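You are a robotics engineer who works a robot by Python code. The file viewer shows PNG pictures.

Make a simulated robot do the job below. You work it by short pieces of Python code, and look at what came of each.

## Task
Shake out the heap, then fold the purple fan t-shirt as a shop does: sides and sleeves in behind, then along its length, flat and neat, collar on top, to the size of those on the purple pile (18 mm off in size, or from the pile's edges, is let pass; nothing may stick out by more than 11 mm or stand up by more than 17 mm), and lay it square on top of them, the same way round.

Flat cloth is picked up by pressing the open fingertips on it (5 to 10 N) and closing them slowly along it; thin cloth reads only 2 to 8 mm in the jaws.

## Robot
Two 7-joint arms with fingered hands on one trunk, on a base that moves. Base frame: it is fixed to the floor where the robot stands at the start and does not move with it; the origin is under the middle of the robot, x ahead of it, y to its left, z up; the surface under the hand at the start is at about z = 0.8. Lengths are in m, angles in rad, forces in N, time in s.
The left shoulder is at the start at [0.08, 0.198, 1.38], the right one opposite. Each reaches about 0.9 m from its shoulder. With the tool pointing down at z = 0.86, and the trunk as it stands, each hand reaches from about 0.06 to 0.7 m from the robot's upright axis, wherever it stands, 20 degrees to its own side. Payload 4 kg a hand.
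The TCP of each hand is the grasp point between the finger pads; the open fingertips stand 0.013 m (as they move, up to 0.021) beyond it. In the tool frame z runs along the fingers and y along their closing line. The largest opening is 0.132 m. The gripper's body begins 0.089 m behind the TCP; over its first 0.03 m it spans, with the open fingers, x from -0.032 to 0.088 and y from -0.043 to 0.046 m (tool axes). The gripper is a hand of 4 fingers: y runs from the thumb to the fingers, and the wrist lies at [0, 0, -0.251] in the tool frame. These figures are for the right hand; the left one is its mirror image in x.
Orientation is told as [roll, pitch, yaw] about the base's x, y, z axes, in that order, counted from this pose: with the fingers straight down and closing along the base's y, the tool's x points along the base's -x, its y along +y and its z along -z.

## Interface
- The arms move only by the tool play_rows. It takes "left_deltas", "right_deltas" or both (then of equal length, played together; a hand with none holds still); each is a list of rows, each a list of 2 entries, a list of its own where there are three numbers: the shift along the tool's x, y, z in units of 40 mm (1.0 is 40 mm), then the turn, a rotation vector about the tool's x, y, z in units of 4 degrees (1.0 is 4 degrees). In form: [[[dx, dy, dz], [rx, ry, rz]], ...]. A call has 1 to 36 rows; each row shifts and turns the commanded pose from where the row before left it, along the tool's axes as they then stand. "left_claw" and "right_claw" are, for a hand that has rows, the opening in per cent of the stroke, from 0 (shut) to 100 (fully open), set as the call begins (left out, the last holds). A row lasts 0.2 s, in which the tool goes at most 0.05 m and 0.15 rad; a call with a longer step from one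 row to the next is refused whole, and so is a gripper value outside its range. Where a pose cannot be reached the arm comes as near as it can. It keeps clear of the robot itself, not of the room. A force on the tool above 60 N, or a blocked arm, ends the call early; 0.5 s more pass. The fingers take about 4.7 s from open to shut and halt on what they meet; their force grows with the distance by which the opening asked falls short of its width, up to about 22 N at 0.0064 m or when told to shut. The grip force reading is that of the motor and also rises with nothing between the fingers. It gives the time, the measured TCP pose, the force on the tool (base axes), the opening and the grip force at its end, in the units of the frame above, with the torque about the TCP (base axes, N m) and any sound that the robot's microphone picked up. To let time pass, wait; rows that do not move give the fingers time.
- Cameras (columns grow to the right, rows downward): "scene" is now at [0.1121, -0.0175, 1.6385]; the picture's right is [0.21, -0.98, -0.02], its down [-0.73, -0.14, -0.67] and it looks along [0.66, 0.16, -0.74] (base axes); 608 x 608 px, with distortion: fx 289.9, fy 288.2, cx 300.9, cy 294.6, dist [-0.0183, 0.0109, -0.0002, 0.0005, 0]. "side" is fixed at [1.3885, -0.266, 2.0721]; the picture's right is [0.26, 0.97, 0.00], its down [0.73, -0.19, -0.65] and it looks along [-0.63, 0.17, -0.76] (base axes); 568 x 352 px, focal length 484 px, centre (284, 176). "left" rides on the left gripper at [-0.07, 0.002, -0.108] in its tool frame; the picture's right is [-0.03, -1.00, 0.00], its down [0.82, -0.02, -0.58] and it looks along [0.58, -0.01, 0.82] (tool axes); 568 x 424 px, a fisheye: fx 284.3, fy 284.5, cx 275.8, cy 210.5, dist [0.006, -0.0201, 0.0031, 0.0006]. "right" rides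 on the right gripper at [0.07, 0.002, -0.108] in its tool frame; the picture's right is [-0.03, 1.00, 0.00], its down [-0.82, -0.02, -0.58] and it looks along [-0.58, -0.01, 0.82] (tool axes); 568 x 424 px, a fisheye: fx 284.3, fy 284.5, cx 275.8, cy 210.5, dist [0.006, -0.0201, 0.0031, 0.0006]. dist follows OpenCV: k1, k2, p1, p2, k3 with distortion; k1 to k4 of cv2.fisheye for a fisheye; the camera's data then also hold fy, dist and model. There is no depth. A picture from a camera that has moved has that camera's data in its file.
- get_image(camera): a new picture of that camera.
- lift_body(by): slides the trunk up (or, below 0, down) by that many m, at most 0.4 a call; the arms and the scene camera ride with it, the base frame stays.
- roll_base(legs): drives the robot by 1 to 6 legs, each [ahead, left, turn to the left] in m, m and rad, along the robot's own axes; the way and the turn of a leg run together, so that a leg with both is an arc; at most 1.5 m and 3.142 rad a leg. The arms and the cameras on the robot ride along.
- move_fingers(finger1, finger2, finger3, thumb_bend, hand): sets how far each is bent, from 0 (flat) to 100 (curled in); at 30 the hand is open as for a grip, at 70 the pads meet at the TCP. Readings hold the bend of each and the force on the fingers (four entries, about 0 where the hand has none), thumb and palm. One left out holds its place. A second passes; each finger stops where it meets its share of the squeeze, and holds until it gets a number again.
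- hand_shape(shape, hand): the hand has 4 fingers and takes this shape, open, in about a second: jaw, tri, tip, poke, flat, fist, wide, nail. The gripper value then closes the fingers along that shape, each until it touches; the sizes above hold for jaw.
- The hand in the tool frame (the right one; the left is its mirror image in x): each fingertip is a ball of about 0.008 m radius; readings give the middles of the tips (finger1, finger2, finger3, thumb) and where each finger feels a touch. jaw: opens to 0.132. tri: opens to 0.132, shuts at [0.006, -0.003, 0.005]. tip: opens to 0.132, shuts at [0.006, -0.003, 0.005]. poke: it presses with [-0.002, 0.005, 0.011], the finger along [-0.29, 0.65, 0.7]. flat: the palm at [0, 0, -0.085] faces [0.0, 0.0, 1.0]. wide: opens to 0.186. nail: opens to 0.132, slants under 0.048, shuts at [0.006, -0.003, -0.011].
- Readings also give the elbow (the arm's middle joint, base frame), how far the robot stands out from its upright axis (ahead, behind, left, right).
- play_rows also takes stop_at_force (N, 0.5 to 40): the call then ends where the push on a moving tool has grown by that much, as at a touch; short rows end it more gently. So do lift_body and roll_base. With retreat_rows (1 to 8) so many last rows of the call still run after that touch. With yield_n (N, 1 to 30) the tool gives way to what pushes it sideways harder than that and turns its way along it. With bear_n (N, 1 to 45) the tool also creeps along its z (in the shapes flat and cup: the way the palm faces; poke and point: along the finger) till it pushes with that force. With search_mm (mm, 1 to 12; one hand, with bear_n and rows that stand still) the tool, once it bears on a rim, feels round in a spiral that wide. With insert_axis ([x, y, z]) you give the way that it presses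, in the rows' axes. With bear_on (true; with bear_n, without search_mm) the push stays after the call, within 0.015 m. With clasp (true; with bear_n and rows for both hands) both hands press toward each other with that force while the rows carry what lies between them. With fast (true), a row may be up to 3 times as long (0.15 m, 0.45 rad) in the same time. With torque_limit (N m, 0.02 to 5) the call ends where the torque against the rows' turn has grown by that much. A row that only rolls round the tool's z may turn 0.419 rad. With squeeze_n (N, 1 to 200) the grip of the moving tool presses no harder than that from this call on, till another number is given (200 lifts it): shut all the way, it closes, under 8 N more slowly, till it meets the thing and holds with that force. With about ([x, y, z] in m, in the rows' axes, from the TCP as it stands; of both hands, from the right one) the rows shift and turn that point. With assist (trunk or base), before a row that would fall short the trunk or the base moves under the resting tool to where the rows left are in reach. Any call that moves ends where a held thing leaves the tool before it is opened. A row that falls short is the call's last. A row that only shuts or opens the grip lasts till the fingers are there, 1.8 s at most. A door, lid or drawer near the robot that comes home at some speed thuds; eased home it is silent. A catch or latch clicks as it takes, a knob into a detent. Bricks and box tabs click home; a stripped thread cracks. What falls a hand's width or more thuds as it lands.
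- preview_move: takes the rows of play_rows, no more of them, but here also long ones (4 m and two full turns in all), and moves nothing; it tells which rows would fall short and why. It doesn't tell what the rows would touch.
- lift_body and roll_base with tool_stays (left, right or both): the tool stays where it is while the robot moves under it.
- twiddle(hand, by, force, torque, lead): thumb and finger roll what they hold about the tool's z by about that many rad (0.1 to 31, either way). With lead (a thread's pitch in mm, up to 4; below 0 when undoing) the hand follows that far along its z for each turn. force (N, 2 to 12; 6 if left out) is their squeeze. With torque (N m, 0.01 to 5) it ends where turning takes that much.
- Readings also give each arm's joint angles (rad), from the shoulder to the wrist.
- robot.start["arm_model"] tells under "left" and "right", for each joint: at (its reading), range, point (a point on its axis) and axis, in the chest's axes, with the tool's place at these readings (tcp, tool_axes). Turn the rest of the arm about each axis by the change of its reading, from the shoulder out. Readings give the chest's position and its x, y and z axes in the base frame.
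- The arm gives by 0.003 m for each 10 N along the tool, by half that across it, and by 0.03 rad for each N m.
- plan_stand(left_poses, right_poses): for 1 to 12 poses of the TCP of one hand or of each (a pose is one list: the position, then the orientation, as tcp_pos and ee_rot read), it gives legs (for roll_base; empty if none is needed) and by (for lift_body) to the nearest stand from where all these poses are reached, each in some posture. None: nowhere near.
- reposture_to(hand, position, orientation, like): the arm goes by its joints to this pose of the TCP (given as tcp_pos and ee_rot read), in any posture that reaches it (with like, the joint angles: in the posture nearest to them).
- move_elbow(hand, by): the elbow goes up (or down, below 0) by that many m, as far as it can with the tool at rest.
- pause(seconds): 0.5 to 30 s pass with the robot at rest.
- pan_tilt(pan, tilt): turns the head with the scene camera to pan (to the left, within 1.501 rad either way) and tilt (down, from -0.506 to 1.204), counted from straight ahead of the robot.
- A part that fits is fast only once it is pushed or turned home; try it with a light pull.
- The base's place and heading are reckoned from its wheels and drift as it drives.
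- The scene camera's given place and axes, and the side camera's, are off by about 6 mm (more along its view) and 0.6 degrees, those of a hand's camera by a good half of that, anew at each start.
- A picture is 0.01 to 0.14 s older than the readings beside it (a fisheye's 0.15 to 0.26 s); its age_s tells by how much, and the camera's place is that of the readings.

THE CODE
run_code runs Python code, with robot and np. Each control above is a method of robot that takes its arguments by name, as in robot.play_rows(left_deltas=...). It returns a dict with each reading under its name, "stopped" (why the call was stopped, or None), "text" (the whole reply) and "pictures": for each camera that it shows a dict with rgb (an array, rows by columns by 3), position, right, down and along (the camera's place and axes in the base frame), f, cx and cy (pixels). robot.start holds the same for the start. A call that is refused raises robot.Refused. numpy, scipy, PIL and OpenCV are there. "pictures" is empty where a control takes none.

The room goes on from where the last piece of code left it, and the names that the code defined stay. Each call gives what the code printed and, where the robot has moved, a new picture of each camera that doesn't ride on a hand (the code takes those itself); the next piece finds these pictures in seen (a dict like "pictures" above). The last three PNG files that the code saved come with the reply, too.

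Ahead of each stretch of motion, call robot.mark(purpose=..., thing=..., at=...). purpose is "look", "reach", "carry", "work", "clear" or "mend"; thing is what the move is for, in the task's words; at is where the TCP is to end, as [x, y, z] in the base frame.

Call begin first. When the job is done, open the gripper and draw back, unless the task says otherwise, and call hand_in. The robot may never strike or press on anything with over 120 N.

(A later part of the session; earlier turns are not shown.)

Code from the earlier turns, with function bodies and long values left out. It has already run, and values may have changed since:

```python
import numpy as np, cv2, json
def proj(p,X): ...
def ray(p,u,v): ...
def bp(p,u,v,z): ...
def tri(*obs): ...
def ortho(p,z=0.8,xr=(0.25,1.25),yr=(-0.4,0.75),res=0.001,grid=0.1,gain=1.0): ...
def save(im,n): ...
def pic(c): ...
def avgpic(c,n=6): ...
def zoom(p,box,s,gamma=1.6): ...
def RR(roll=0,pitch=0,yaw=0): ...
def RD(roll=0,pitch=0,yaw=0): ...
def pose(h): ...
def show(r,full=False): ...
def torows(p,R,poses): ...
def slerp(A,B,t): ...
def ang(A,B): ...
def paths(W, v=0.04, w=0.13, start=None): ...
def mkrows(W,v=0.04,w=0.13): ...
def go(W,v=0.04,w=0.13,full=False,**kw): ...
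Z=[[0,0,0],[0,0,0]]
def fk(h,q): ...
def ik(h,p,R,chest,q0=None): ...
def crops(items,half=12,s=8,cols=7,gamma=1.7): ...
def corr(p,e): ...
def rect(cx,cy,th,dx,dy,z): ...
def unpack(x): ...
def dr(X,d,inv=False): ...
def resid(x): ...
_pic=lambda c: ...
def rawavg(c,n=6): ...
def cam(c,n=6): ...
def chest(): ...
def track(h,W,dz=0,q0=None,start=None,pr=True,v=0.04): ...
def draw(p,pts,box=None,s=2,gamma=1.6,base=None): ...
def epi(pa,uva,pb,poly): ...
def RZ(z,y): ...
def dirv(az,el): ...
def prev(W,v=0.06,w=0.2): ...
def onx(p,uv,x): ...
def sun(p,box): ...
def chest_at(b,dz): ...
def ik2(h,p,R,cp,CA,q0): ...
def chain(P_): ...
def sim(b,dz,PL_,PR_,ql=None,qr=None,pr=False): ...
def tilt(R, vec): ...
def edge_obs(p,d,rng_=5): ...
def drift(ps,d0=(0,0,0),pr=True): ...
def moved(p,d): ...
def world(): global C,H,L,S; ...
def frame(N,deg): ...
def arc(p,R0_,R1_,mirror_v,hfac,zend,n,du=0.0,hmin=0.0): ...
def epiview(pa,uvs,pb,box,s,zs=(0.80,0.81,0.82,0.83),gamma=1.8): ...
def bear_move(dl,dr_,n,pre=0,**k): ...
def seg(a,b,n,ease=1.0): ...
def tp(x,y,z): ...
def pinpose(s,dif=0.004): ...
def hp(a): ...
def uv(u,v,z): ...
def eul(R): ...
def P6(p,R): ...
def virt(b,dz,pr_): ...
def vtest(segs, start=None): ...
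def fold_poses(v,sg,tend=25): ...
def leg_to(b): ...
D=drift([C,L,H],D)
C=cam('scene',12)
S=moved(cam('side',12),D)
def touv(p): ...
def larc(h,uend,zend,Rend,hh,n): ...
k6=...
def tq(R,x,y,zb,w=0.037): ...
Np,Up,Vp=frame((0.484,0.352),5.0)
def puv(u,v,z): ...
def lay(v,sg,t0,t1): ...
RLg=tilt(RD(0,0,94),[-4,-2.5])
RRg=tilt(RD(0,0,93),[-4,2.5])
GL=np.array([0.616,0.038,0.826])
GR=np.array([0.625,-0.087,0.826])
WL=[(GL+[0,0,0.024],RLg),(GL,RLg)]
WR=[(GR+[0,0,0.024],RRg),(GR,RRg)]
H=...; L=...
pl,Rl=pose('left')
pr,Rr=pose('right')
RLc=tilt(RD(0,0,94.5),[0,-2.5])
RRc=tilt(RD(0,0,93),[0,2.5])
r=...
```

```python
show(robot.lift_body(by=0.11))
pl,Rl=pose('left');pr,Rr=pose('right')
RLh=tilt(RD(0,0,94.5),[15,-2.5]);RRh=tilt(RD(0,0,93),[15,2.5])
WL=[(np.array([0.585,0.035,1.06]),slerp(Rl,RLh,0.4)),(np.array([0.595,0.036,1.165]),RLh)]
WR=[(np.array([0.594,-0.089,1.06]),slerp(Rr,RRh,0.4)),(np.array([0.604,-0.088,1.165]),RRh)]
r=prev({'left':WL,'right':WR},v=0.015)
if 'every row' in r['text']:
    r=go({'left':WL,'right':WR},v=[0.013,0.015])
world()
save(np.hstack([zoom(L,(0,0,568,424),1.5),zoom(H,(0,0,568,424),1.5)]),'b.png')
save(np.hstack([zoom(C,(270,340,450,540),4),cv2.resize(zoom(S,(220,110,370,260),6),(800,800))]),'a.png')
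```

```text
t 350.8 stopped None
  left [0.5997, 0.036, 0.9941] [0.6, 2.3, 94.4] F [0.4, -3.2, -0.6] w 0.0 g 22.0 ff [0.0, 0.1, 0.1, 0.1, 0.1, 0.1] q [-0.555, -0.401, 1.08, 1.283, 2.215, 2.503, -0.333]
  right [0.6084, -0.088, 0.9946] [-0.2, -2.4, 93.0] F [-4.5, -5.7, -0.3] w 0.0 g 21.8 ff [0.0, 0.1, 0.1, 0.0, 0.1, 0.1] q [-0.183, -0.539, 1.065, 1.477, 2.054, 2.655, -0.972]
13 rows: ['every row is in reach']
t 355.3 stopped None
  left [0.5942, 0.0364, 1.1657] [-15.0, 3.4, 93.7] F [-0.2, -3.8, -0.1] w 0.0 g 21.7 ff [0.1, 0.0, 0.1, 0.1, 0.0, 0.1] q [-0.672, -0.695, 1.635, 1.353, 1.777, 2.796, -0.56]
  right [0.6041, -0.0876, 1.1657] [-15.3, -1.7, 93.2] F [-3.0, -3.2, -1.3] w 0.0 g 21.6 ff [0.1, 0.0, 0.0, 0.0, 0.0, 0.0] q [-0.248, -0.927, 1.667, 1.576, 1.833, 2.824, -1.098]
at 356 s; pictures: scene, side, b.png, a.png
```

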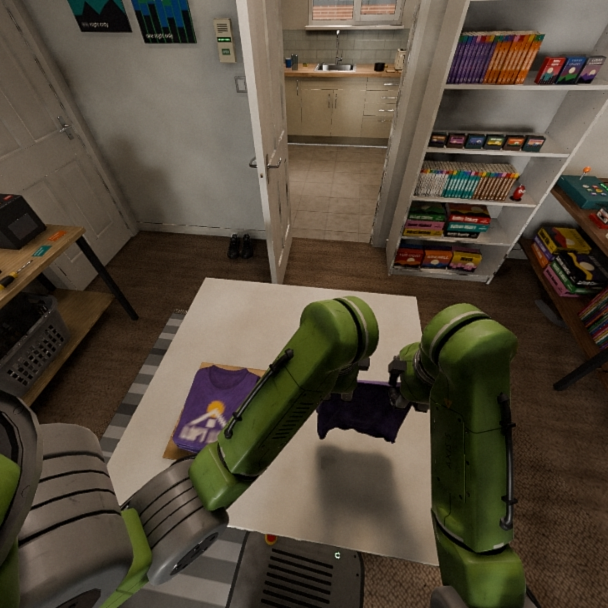

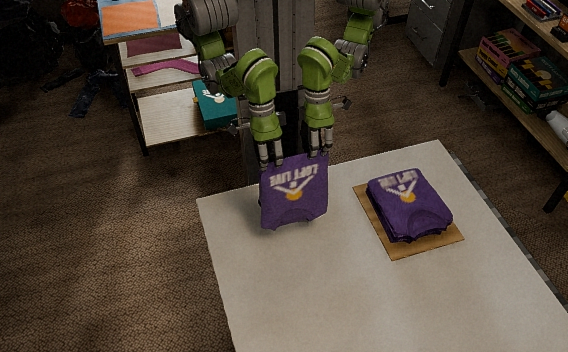

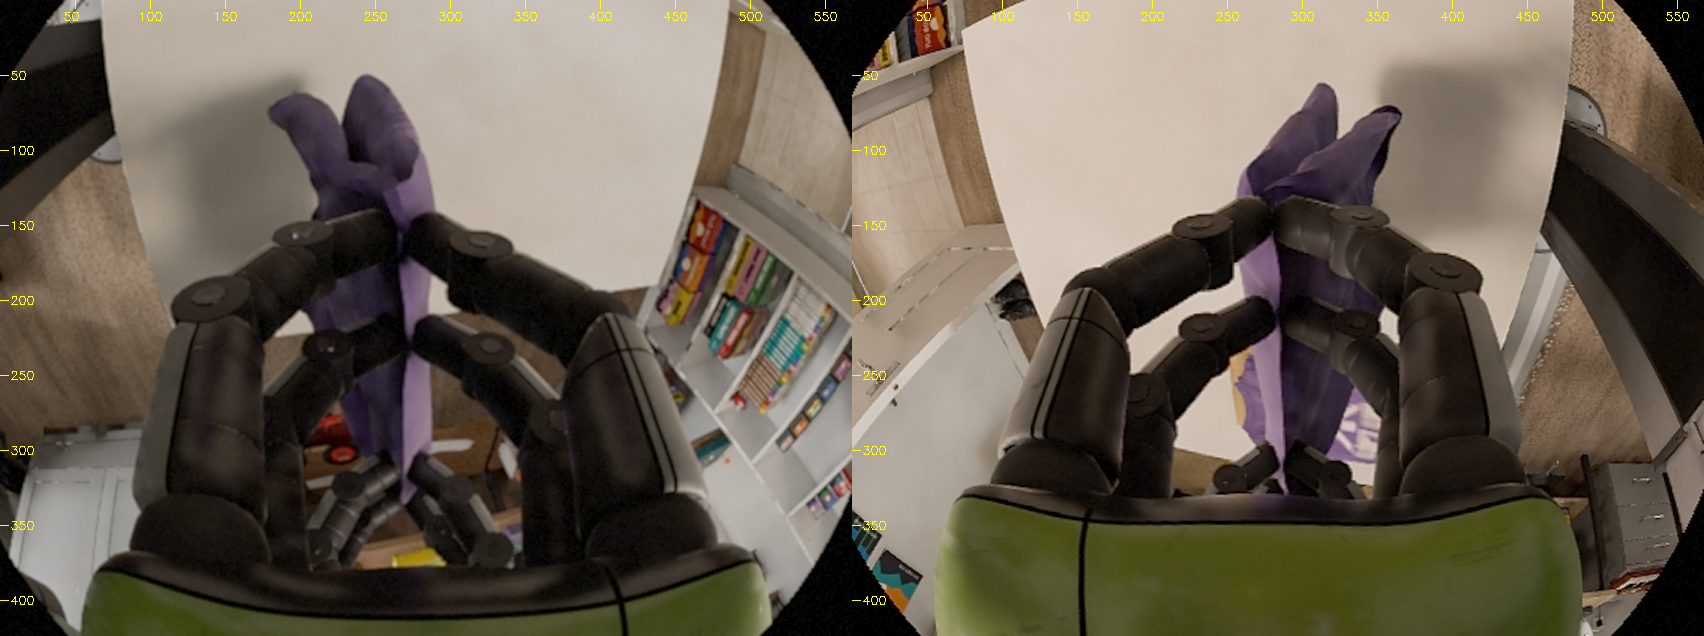

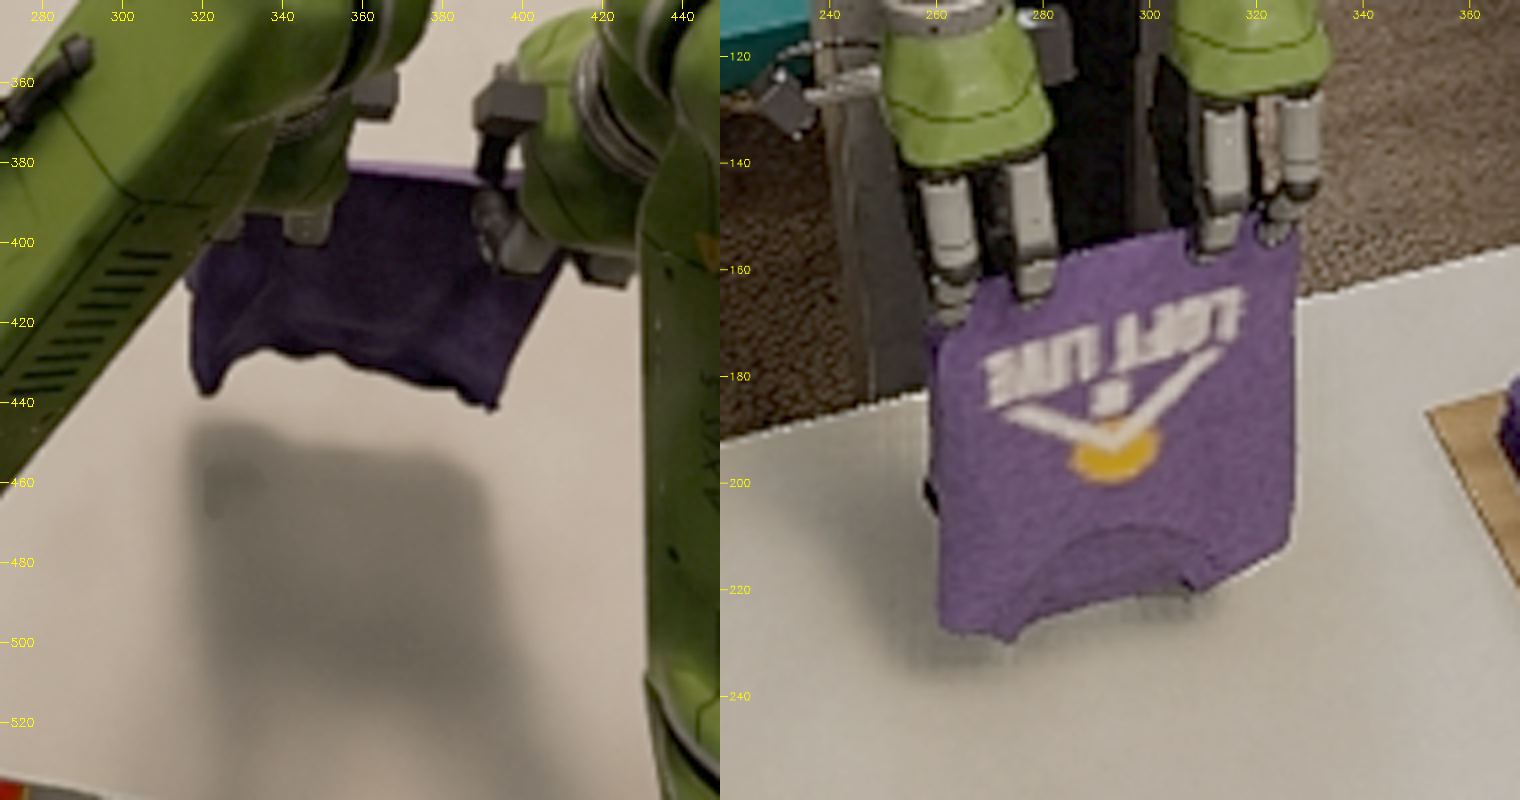

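```python
S=moved(cam('side',16),D);C=cam('scene',8)
def rect(p,O,A,B,ar,br,res=0.0005,gain=1.8):
    a=np.arange(ar[1],ar[0],-res);b=np.arange(br[1],br[0],-res)
    X=O+a[:,None,None]*A+b[None,:,None]*B
    q=proj(p,X).astype(np.float32);im=cv2.remap(p['rgb'],q[...,0],q[...,1],cv2.INTER_CUBIC)
    im=np.ascontiguousarray((255*(im/255.)**(1/gain)).astype(np.uint8));ov=im.copy()
    for t in np.arange(np.ceil(ar[0]/0.02)*0.02,ar[1],0.02):
        r_=int(round((ar[1]-t)/res));cv2.line(ov,(0,r_),(im.shape[1],r_),(0,255,255),1);cv2.putText(im,'%.2f'%t,(2,r_-2),0,0.4,(255,255,0),1);cv2.putText(ov,'%.2f'%t,(2,r_-2),0,0.4,(255,255,0),1)
    for t in np.arange(np.ceil(br[0]/0.02)*0.02,br[1],0.02):
        c_=int(round((br[1]-t)/res));cv2.line(ov,(c_,0),(c_,im.shape[0]),(0,255,255),1);cv2.putText(ov,'%d'%round(t*100),(c_+2,12),0,0.4,(255,255,0),1);cv2.putText(im,'%d'%round(t*100),(c_+2,12),0,0.4,(255,255,0),1)
    return cv2.addWeighted(im,0.78,ov,0.22,0)
pl,Rl=pose('left');pr,Rr=pose('right')
O=(pl+Rl[:,2]*0.005+pr+Rr[:,2]*0.005)/2;B=(pl-pr)/np.linalg.norm(pl-pr);F=np.cross(B,[0,0,1.])
print(O,B,F)
ims=[rect(S,O+F*d,np.array([0,0,-1.])*np.cos(a)+F*np.sin(a),B,(-0.02,0.30),(-0.12,0.12)) for d,a in ((0.005,0.0),(0.005,0.05))]
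ims.append(rect(S,puv(0,0,0.861),Up,Vp,(-0.02,0.30),(-0.12,0.12)))
save(np.hstack(ims),'a.png')
```

```text
[ 0.6005 -0.0256  1.1609] [-0.0796  0.9968  0.    ] [ 0.9968  0.0796 -0.    ]
at 356 s; pictures: a.png
```

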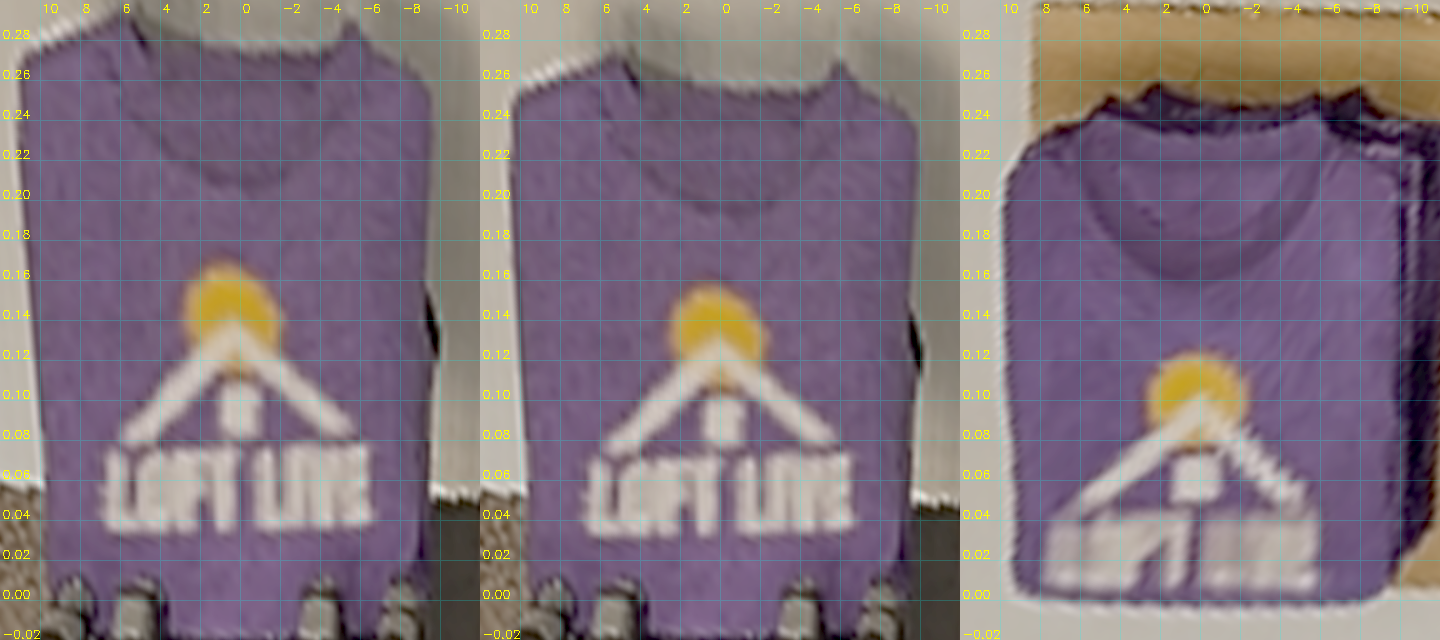

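```python
Fh=np.array([np.cos(np.radians(4)),np.sin(np.radians(4)),0]);Bh=np.array([-Fh[1],Fh[0],0])
O0=(pl+pr)/2; half=np.linalg.norm(pl-pr)/2; print(O0,half)
def both(x,z,t):
    c=O0+Fh*(x-O0[0]);c[2]=z
    return (c+Bh*half,tilt(RD(0,0,94.5),Fh[:2]*t-Bh[:2]*2.5)),(c-Bh*half,tilt(RD(0,0,93.2),Fh[:2]*t+Bh[:2]*2.5))
way=[(0.64,1.15,17),(0.80,1.11,22),(0.85,1.10,24),(0.85,1.09,24),(0.82,1.055,24),(0.76,1.002,24),(0.68,0.972,24),(0.60,0.915,26),(0.52,0.85,28),(0.50,0.834,30)]
W=[both(*a) for a in way]
WL=[a for a,b in W];WR=[b for a,b in W]
r=prev({'left':WL,'right':WR},v=0.03);print(r['text'])
```

```text
[ 0.5991 -0.0256  1.1657] 0.062197286918321444
28 rows: ['every row is in reach']
every row is in reach
left fingertips at the last pose, as now bent (base frame): [[0.485, 0.045, 0.822], [0.491, 0.009, 0.825], [0.503, 0.01, 0.832], [0.499, 0.046, 0.829]]
right fingertips at the last pose, as now bent (base frame): [[0.497, -0.113, 0.823], [0.493, -0.078, 0.824], [0.507, -0.077, 0.832], [0.51, -0.114, 0.83]]
at 356 s; pictures: scene, side
```

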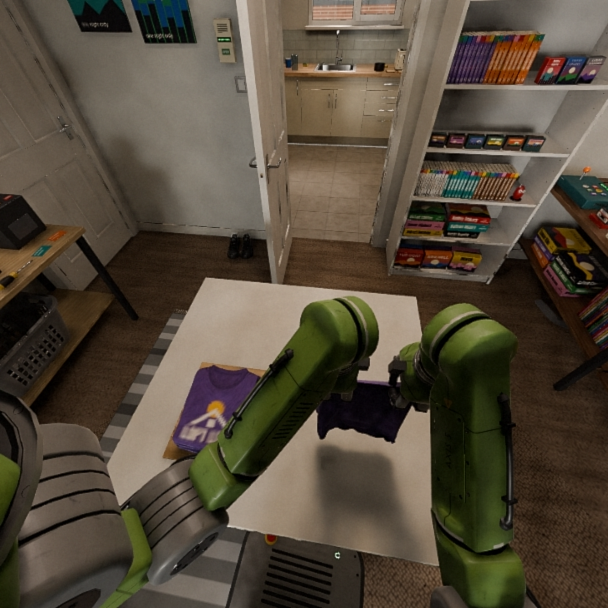

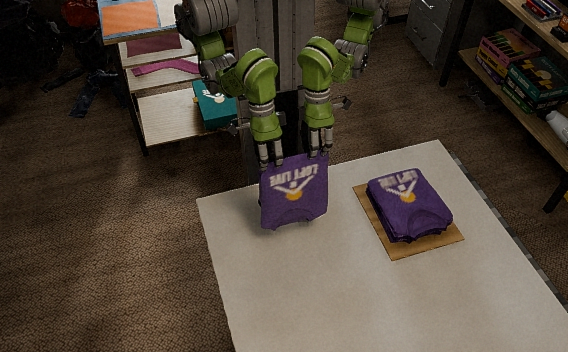

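```python
from scipy.interpolate import PchipInterpolator
def smooth(way,n,e0=True,e1=True):
    w=np.array(way,float);s=np.r_[0,np.cumsum(np.linalg.norm(np.diff(w[:,:2],axis=0),axis=1))]
    f=PchipInterpolator(s,w);t=np.arange(1,n+1)/n
    a=0.2
    g=np.linspace(0,1,401);vv=np.ones_like(g)
    if e0: vv*=np.clip(g/a,0.08,1)
    if e1: vv*=np.clip((1-g)/a,0.08,1)
    cs=np.cumsum(vv);cs=(cs-cs[0])/(cs[-1]-cs[0])
    return f(np.interp(t,g,cs)*s[-1])
def playway(pts,**k):
    W=[both(*a) for a in pts]
    rl=torows(*pose('left'),[a for a,b in W]);rr=torows(*pose('right'),[b for a,b in W])
    r=robot.preview_move(left_deltas=rl,right_deltas=rr)
    if 'every row' not in r['text']: print(r['text']);return None
    return show(robot.play_rows(left_deltas=rl,right_deltas=rr,**k))
robot.mark(purpose='mend',thing='purple fan t-shirt: lay it chest up to set the fold anew',at=[0.50,-0.03,0.834])
p1=smooth([(O0[0],O0[2],15),(0.72,1.135,20),(0.84,1.10,24)],13)
p2=smooth([(0.84,1.10,24),(0.825,1.066,24),(0.76,1.003,24),(0.68,0.972,24)],13)
r=playway(np.vstack([p1,p2]))
world()
save(np.hstack([zoom(L,(0,0,568,424),1.5),zoom(H,(0,0,568,424),1.5)]),'b.png')
save(np.hstack([zoom(C,(270,300,450,500),4),cv2.resize(zoom(S,(220,160,370,310),6),(800,800))]),'a.png')
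```

```text
t 361.6 stopped None
  left [0.6753, 0.0414, 0.9711] [-24.0, 2.9, 93.9] F [0.1, -3.9, -0.2] w 0.0 g 21.8 ff [0.0, 0.0, 0.1, 0.1, 0.1, 0.1] q [-0.604, -0.363, 0.778, 1.503, 2.34, 1.873, 0.058]
  right [0.685, -0.0819, 0.9718] [-23.9, -2.9, 93.9] F [-3.7, -4.2, 0.1] w 0.0 g 22.1 ff [0.1, 0.0, 0.1, 0.0, 0.0, 0.0] q [-0.188, -0.503, 0.778, 1.665, 2.536, 1.847, -0.463]
at 362 s; pictures: scene, side, b.png, a.png
```

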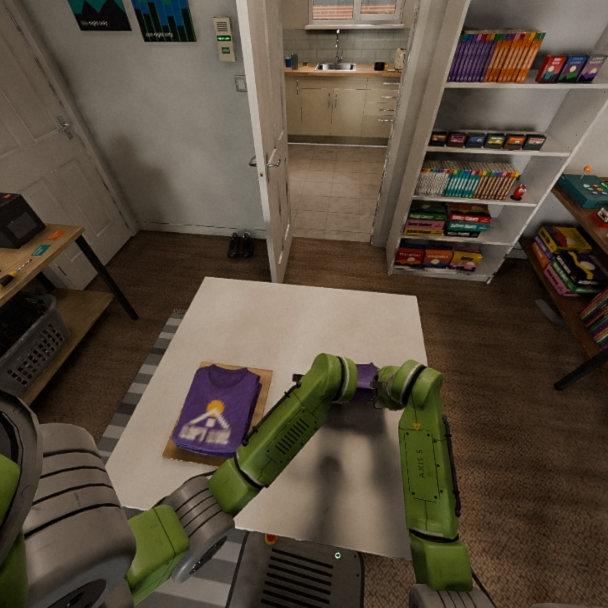

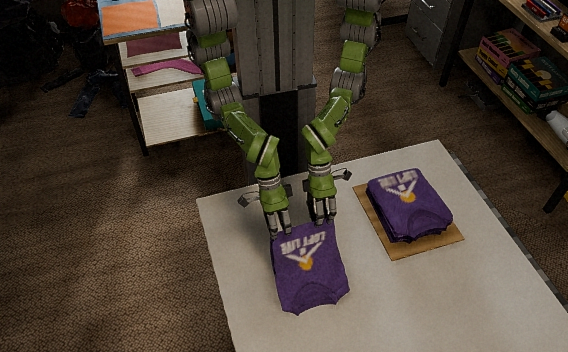

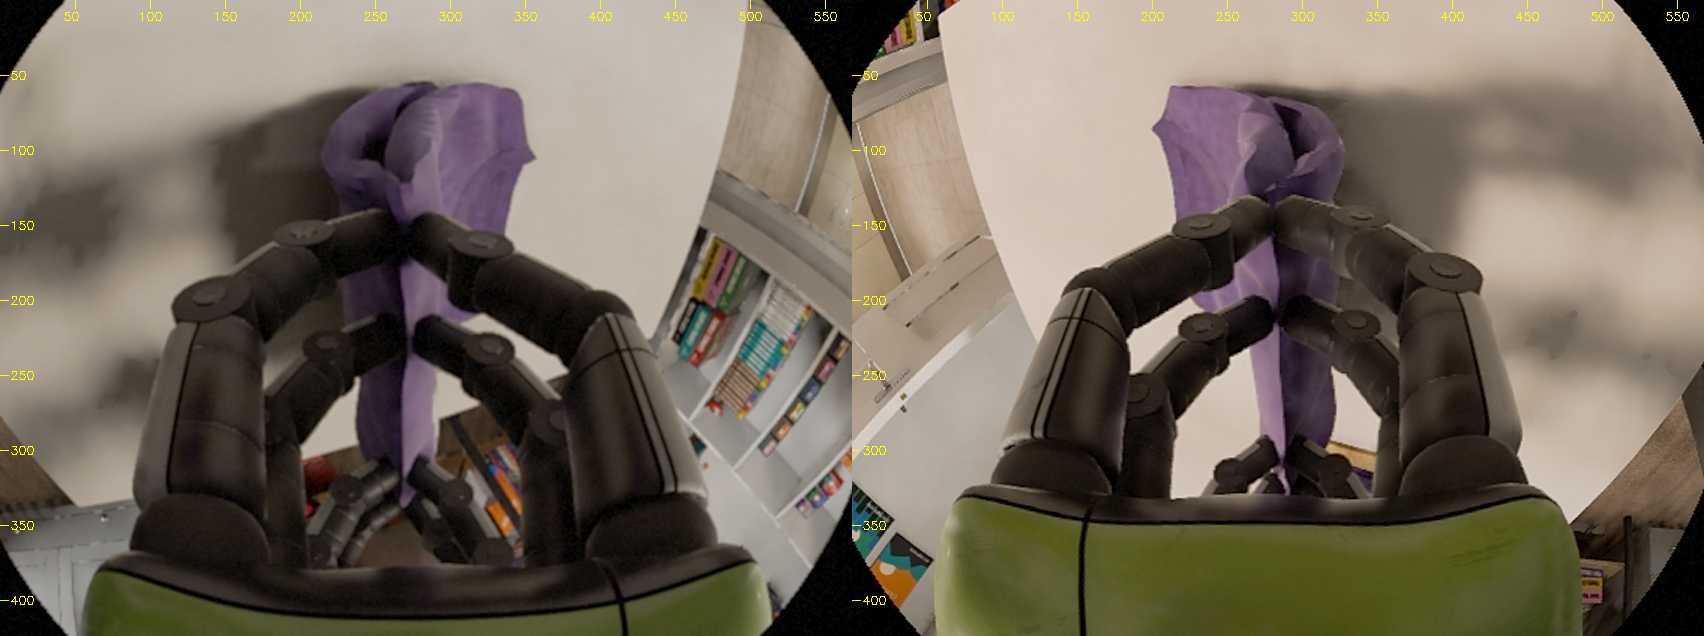

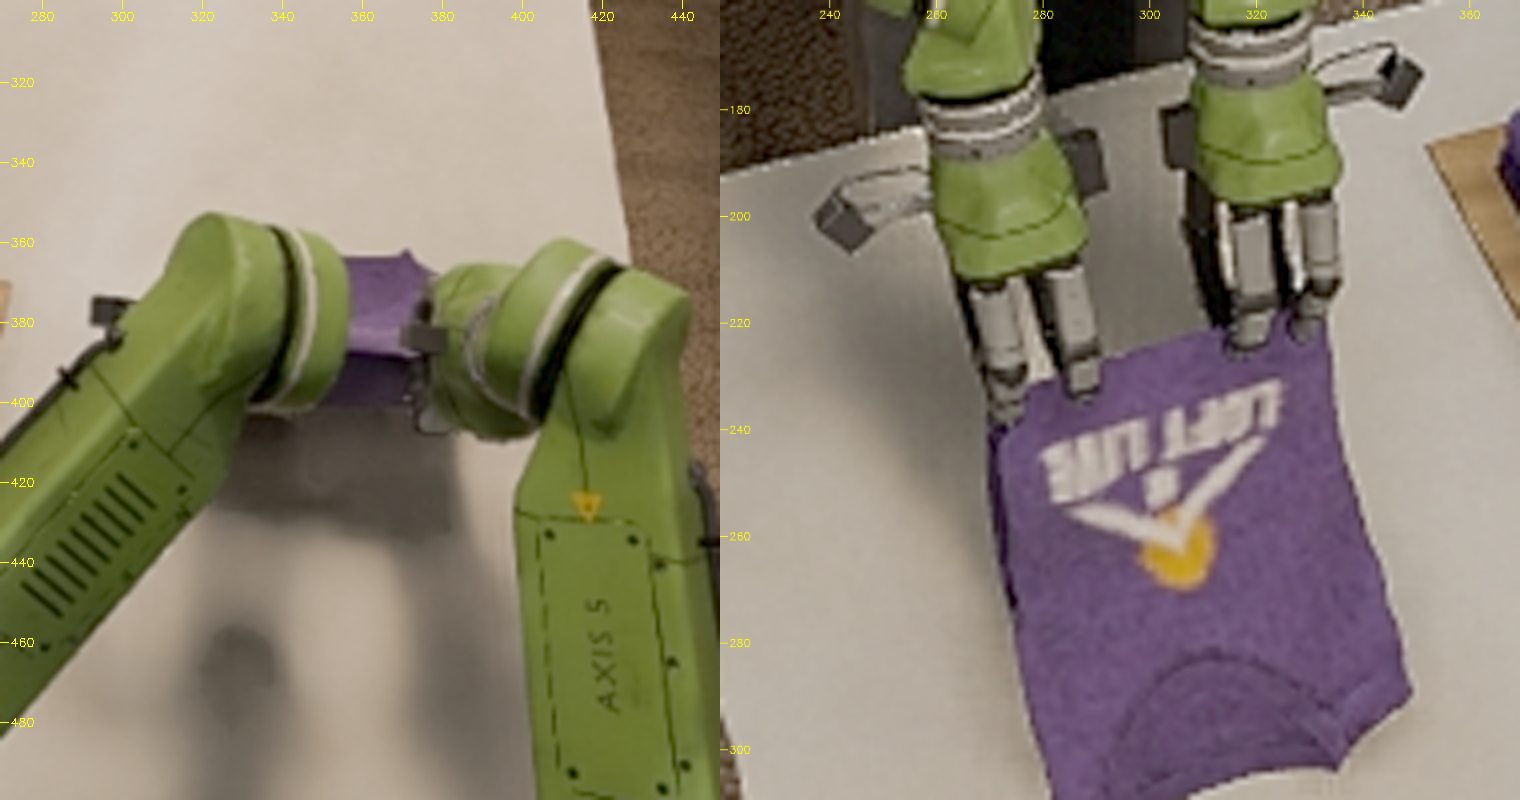

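```python
p3=smooth([(0.68,0.972,24),(0.60,0.917,26),(0.52,0.852,28),(0.50,0.836,30)],14)
r=playway(p3)
world()
save(np.hstack([zoom(L,(0,0,568,424),1.5),zoom(H,(0,0,568,424),1.5)]),'b.png')
k7=dict(z=0.82,xr=(0.44,0.82),yr=(-0.18,0.14),res=0.0005,gain=1.7,grid=0.02)
save(np.hstack([ortho(C,**k7),ortho(S,**k7)]),'a.png')
```

```text
t 365.8 stopped None
  left [0.4967, 0.0296, 0.8364] [-30.1, 2.5, 94.1] F [-1.8, -3.5, 0.1] w 0.0 g 21.7 ff [0.0, 0.1, 0.0, 0.0, 0.1, 0.1] q [-1.213, -0.606, 0.52, 1.571, 2.185, 1.546, 0.941]
  right [0.5038, -0.0943, 0.8368] [-29.7, -3.3, 94.1] F [-3.4, -3.4, 0.1] w 0.0 g 21.8 ff [0.0, 0.1, 0.1, 0.0, 0.0, 0.1] q [-0.389, -0.895, 0.316, 1.934, 2.709, 1.002, 0.134]
at 366 s; pictures: scene, side, b.png, a.png
```

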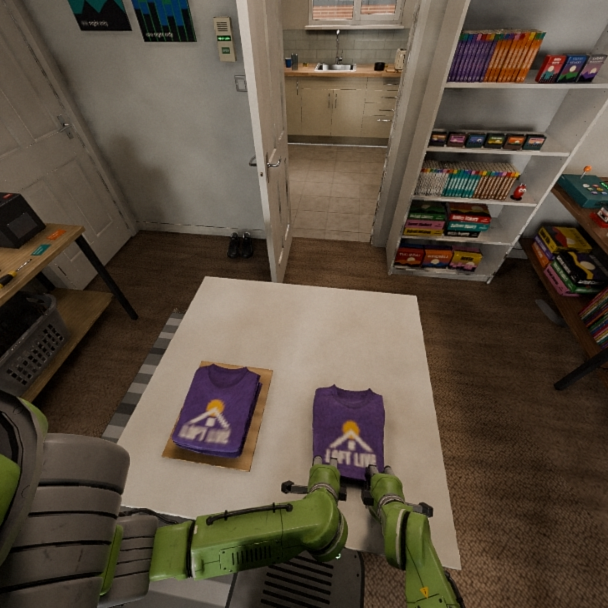

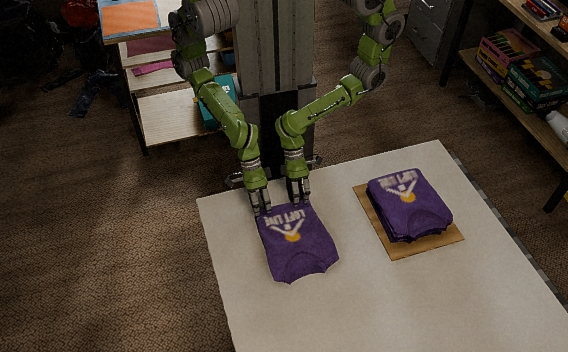

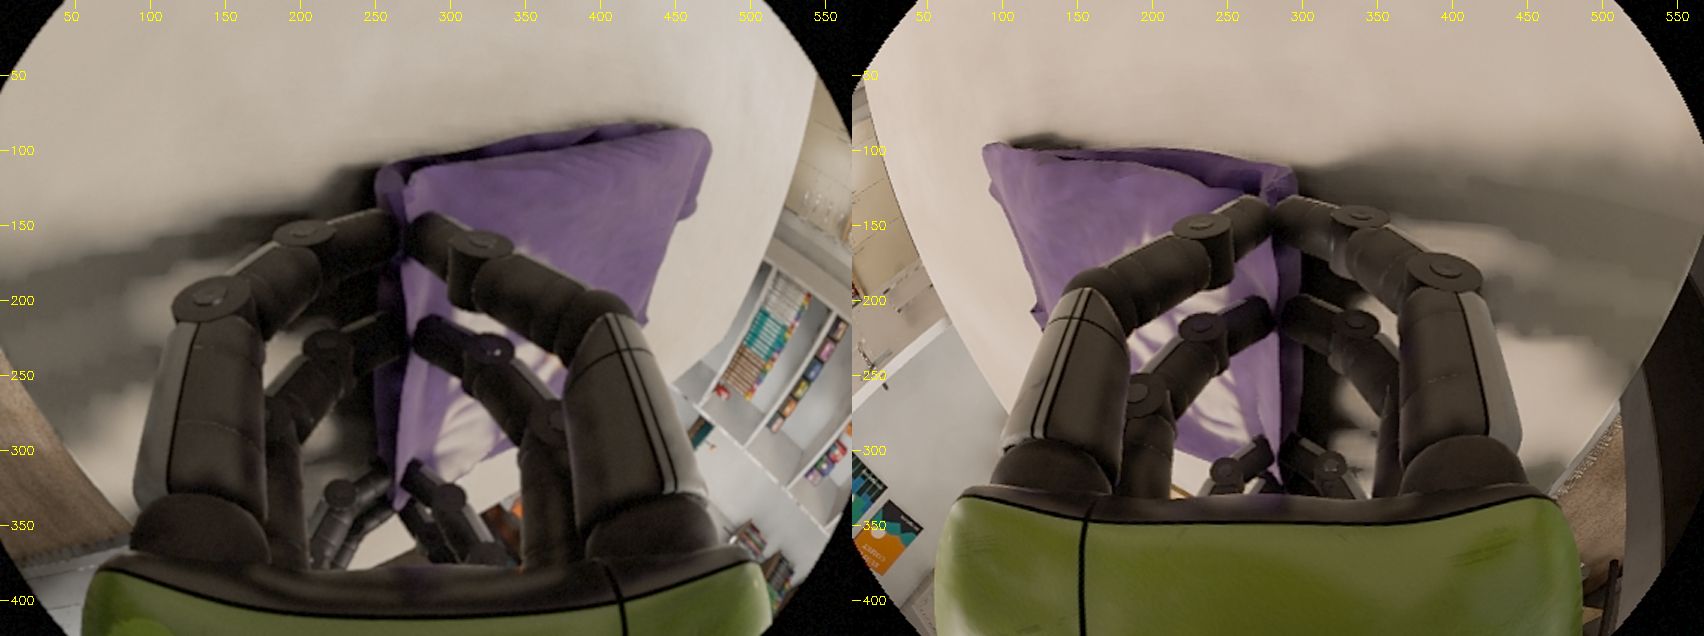

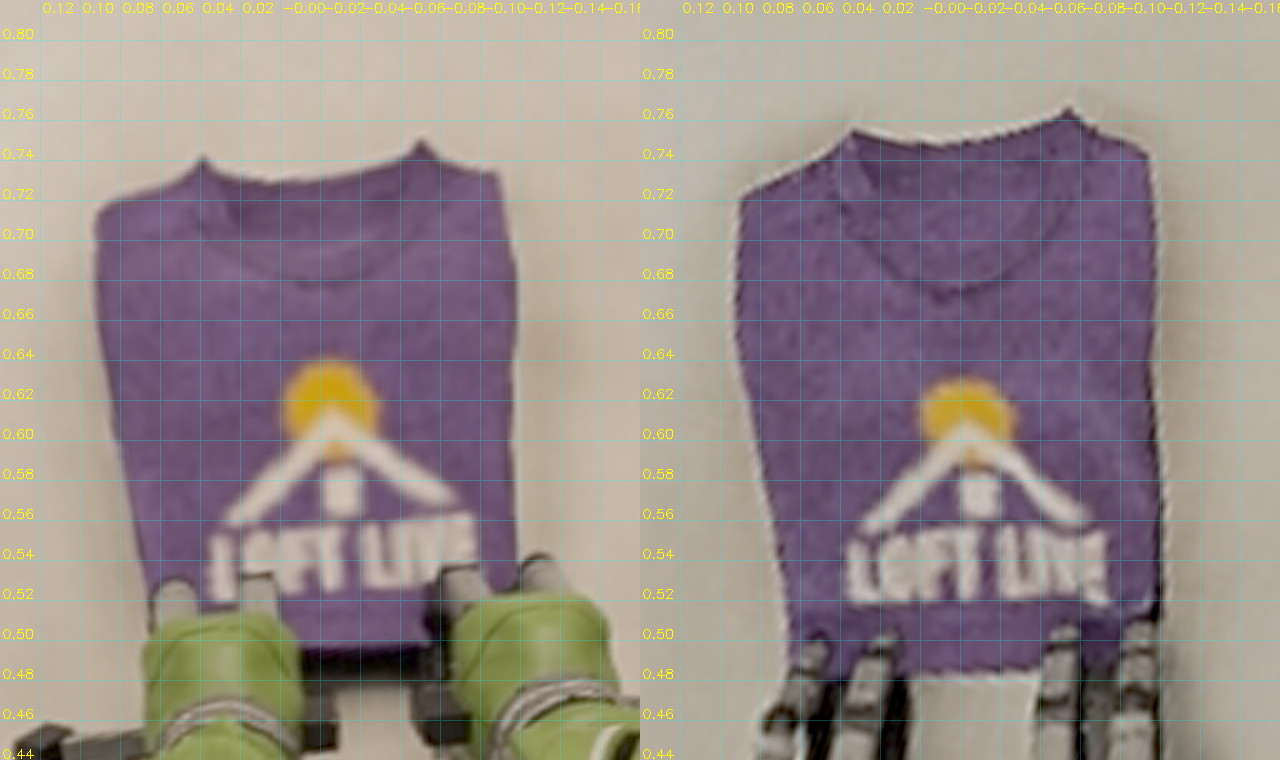

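```python
pl,Rl=pose('left');pr,Rr=pose('right')
RL4=tilt(RD(0,0,94.5),[8,-2.5]);RR4=tilt(RD(0,0,93.2),[8,2.5])
A1=seg((pl,Rl),(pl+[-0.003,0,0.003],Rl),5);B1=seg((pr,Rr),(pr+[-0.003,0,0.003],Rr),5)
A2=seg(A1[-1],(pl+[0.0,0.004,0.045],RL4),6,1.5);B2=seg(B1[-1],(pr+[0.0,-0.004,0.045],RR4),6,1.5)
rl=torows(pl,Rl,A1+A2);rr=torows(pr,Rr,B1+B2)
r=robot.preview_move(left_deltas=rl,right_deltas=rr);print(r['text'][:300])
if 'every row' in r['text']:
    show(robot.play_rows(left_deltas=rl,right_deltas=rr,left_claw=28,right_claw=28))
C=cam('scene',10);S=moved(cam('side',10),D);L=cam('left',6);H=cam('right',6)
save(np.hstack([zoom(L,(0,0,568,424),1.5),zoom(H,(0,0,568,424),1.5)]),'b.png')
save(np.hstack([ortho(C,**k7),ortho(S,**k7)]),'a.png')
save(np.hstack([ortho(L,**k7),ortho(H,**k7)]),'c.png')
```

```text
every row is in reach
left fingertips at the last pose, as now bent (base frame): [[0.483, 0.05, 0.875], [0.488, 0.014, 0.876], [0.503, 0.016, 0.878], [0.498, 0.051, 0.876]]
right fingertips at the last pose, as now bent (base frame): [[0.493, -0.117, 0.874], [0.49, -0.081, 0.875], [0.505, -0.08, 0.
t 370.0 stopped None
  left [0.4969, 0.0336, 0.8808] [-7.9, 3.4, 94.2] F [-0.3, -2.7, -0.1] w 0.0383 g 0.0 ff [0.1, 0.0, 0.1, 0.1, 0.1, 0.0] q [-0.853, -0.628, 0.714, 1.62, 2.473, 1.894, 0.323]
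  right [0.5034, -0.0988, 0.8808] [-8.4, -1.6, 93.3] F [-3.1, -5.1, -0.4] w 0.0378 g 0.2 ff [0.0, 0.0, 0.1, 0.0, 0.0, 0.0] q [-0.258, -0.824, 0.6, 1.892, 2.534, 1.848, -0.386]
at 370 s; pictures: scene, side, b.png, a.png, c.png
```

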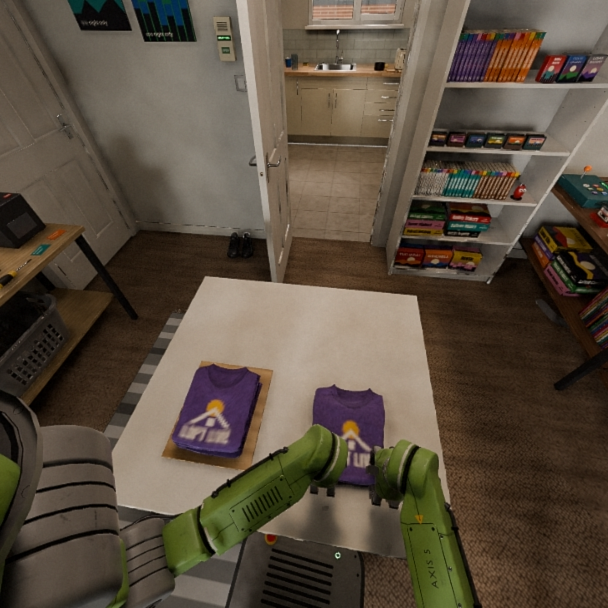

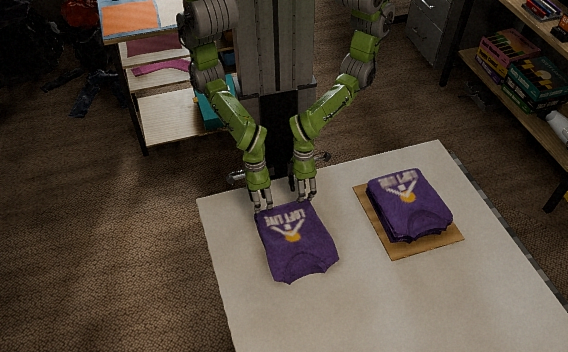

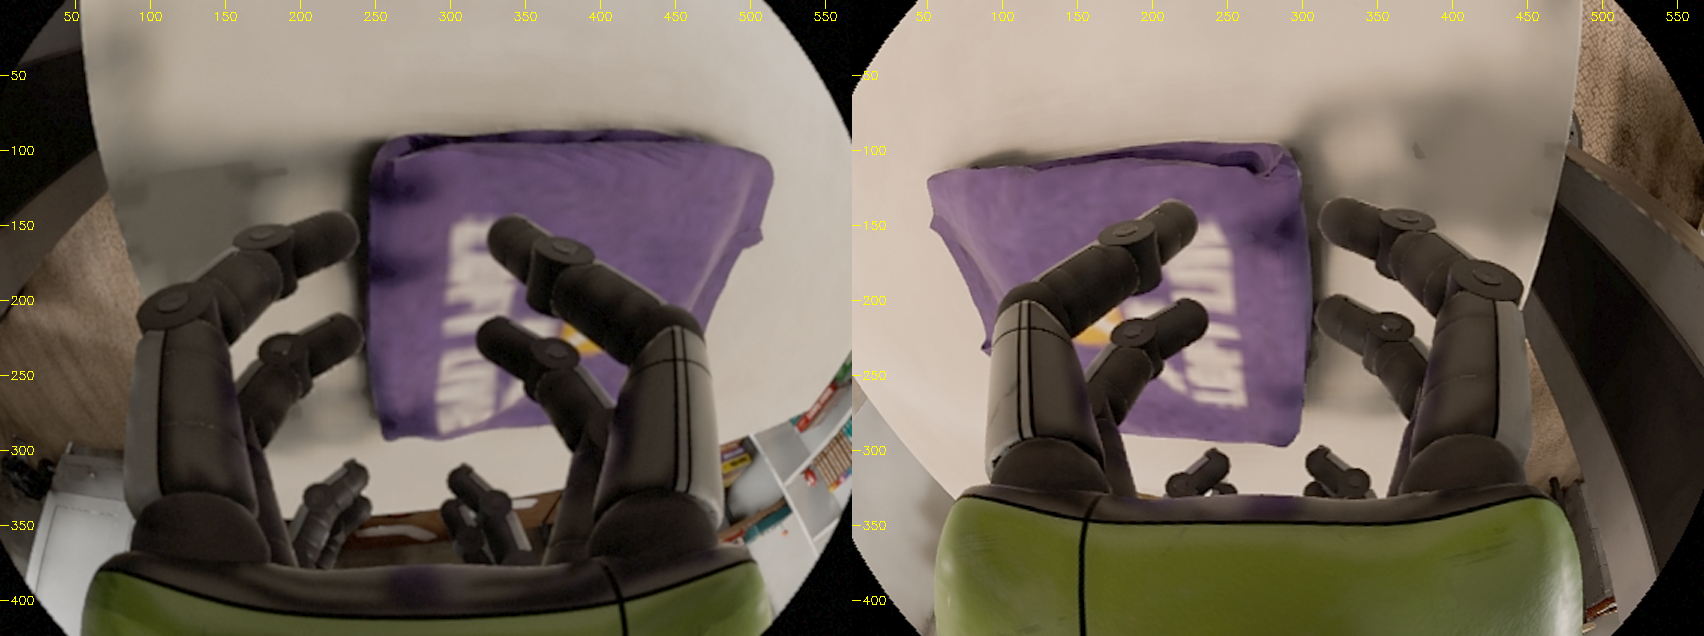

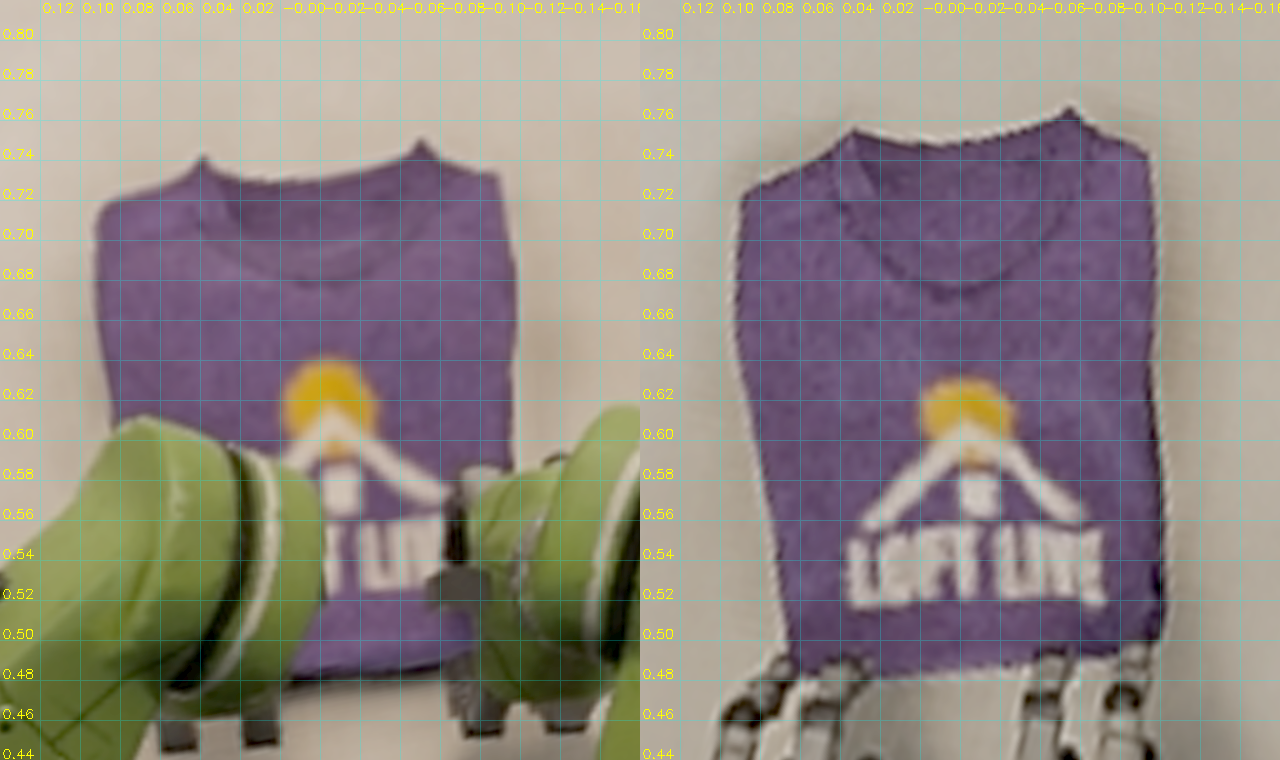

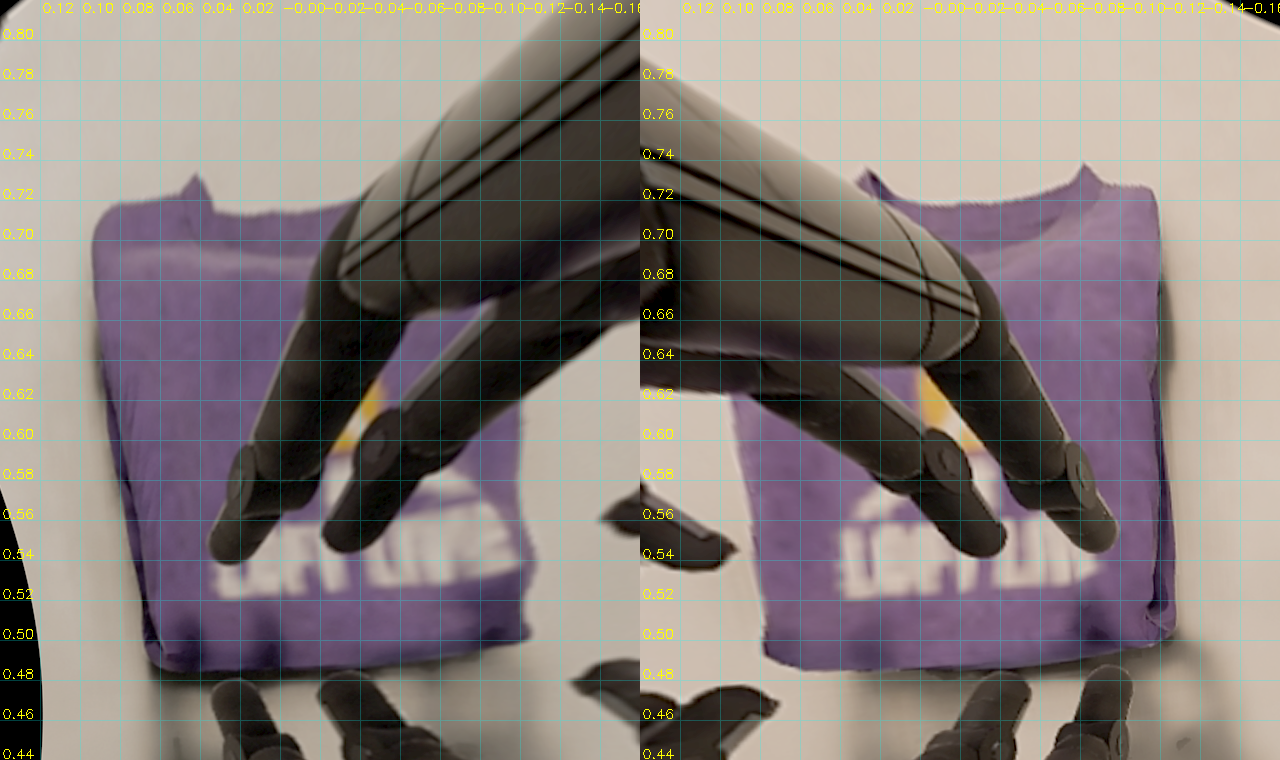

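```python
RLg=tilt(RD(0,0,93),[4,-1.5]);RRg=tilt(RD(0,0,95),[4,1.5])
GL=np.array([0.4945,0.029,0.826]);GR=np.array([0.502,-0.086,0.826])
WL=[(GL+[0,0,0.024],RLg),(GL,RLg)];WR=[(GR+[0,0,0.024],RRg),(GR,RRg)]
r=prev({'left':WL,'right':WR},v=0.012)
if 'every row' in r['text']:
    robot.mark(purpose='mend',thing='purple fan t-shirt: take the fold anew below the lettering',at=list(GL))
    r=go({'left':WL,'right':WR},v=[0.012,0.009],left_claw=30,right_claw=30)
    r=show(robot.play_rows(left_deltas=[Z]*8,right_deltas=[Z]*8,bear_n=6))
    L=cam('left',3);H=cam('right',3)
    save(np.hstack([zoom(L,(0,0,568,424),1.5),zoom(H,(0,0,568,424),1.5)]),'b.png')
```

```text
5 rows: ['every row is in reach']
t 372.2 stopped None
  left [0.4943, 0.0294, 0.8265] [-4.1, 1.6, 93.0] F [-0.2, -4.1, -0.4] w 0.0405 g 0.1 ff [0.1, 0.0, 0.0, 0.0, 0.0, 0.0] q [-0.841, -0.506, 0.613, 1.463, 2.559, 1.792, 0.337]
  right [0.502, -0.086, 0.8268] [-4.1, -1.1, 94.9] F [-4.2, -6.0, 0.5] w 0.0394 g 0.2 ff [0.1, 0.0, 0.1, 0.1, 0.0, 0.1] q [-0.305, -0.7, 0.525, 1.719, 2.571, 1.782, -0.335]
t 374.4 stopped None
  left [0.4951, 0.0282, 0.8202] [-4.4, 1.6, 93.0] F [-0.5, -2.5, 5.6] w 0.0398 g 0.1 ff [0.1, 0.0, 0.0, 0.0, 0.0, 0.0] q [-0.845, -0.492, 0.597, 1.447, 2.567, 1.765, 0.356]
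  right [0.5027, -0.0861, 0.8207] [-4.3, -1.1, 95.0] F [-4.2, -5.2, 4.1] w 0.04 g 0.0 ff [0.1, 0.0, 0.0, 0.1, 0.0, 0.0] q [-0.3, -0.688, 0.513, 1.705, 2.583, 1.754, -0.328]
at 375 s; pictures: scene, side, b.png
```

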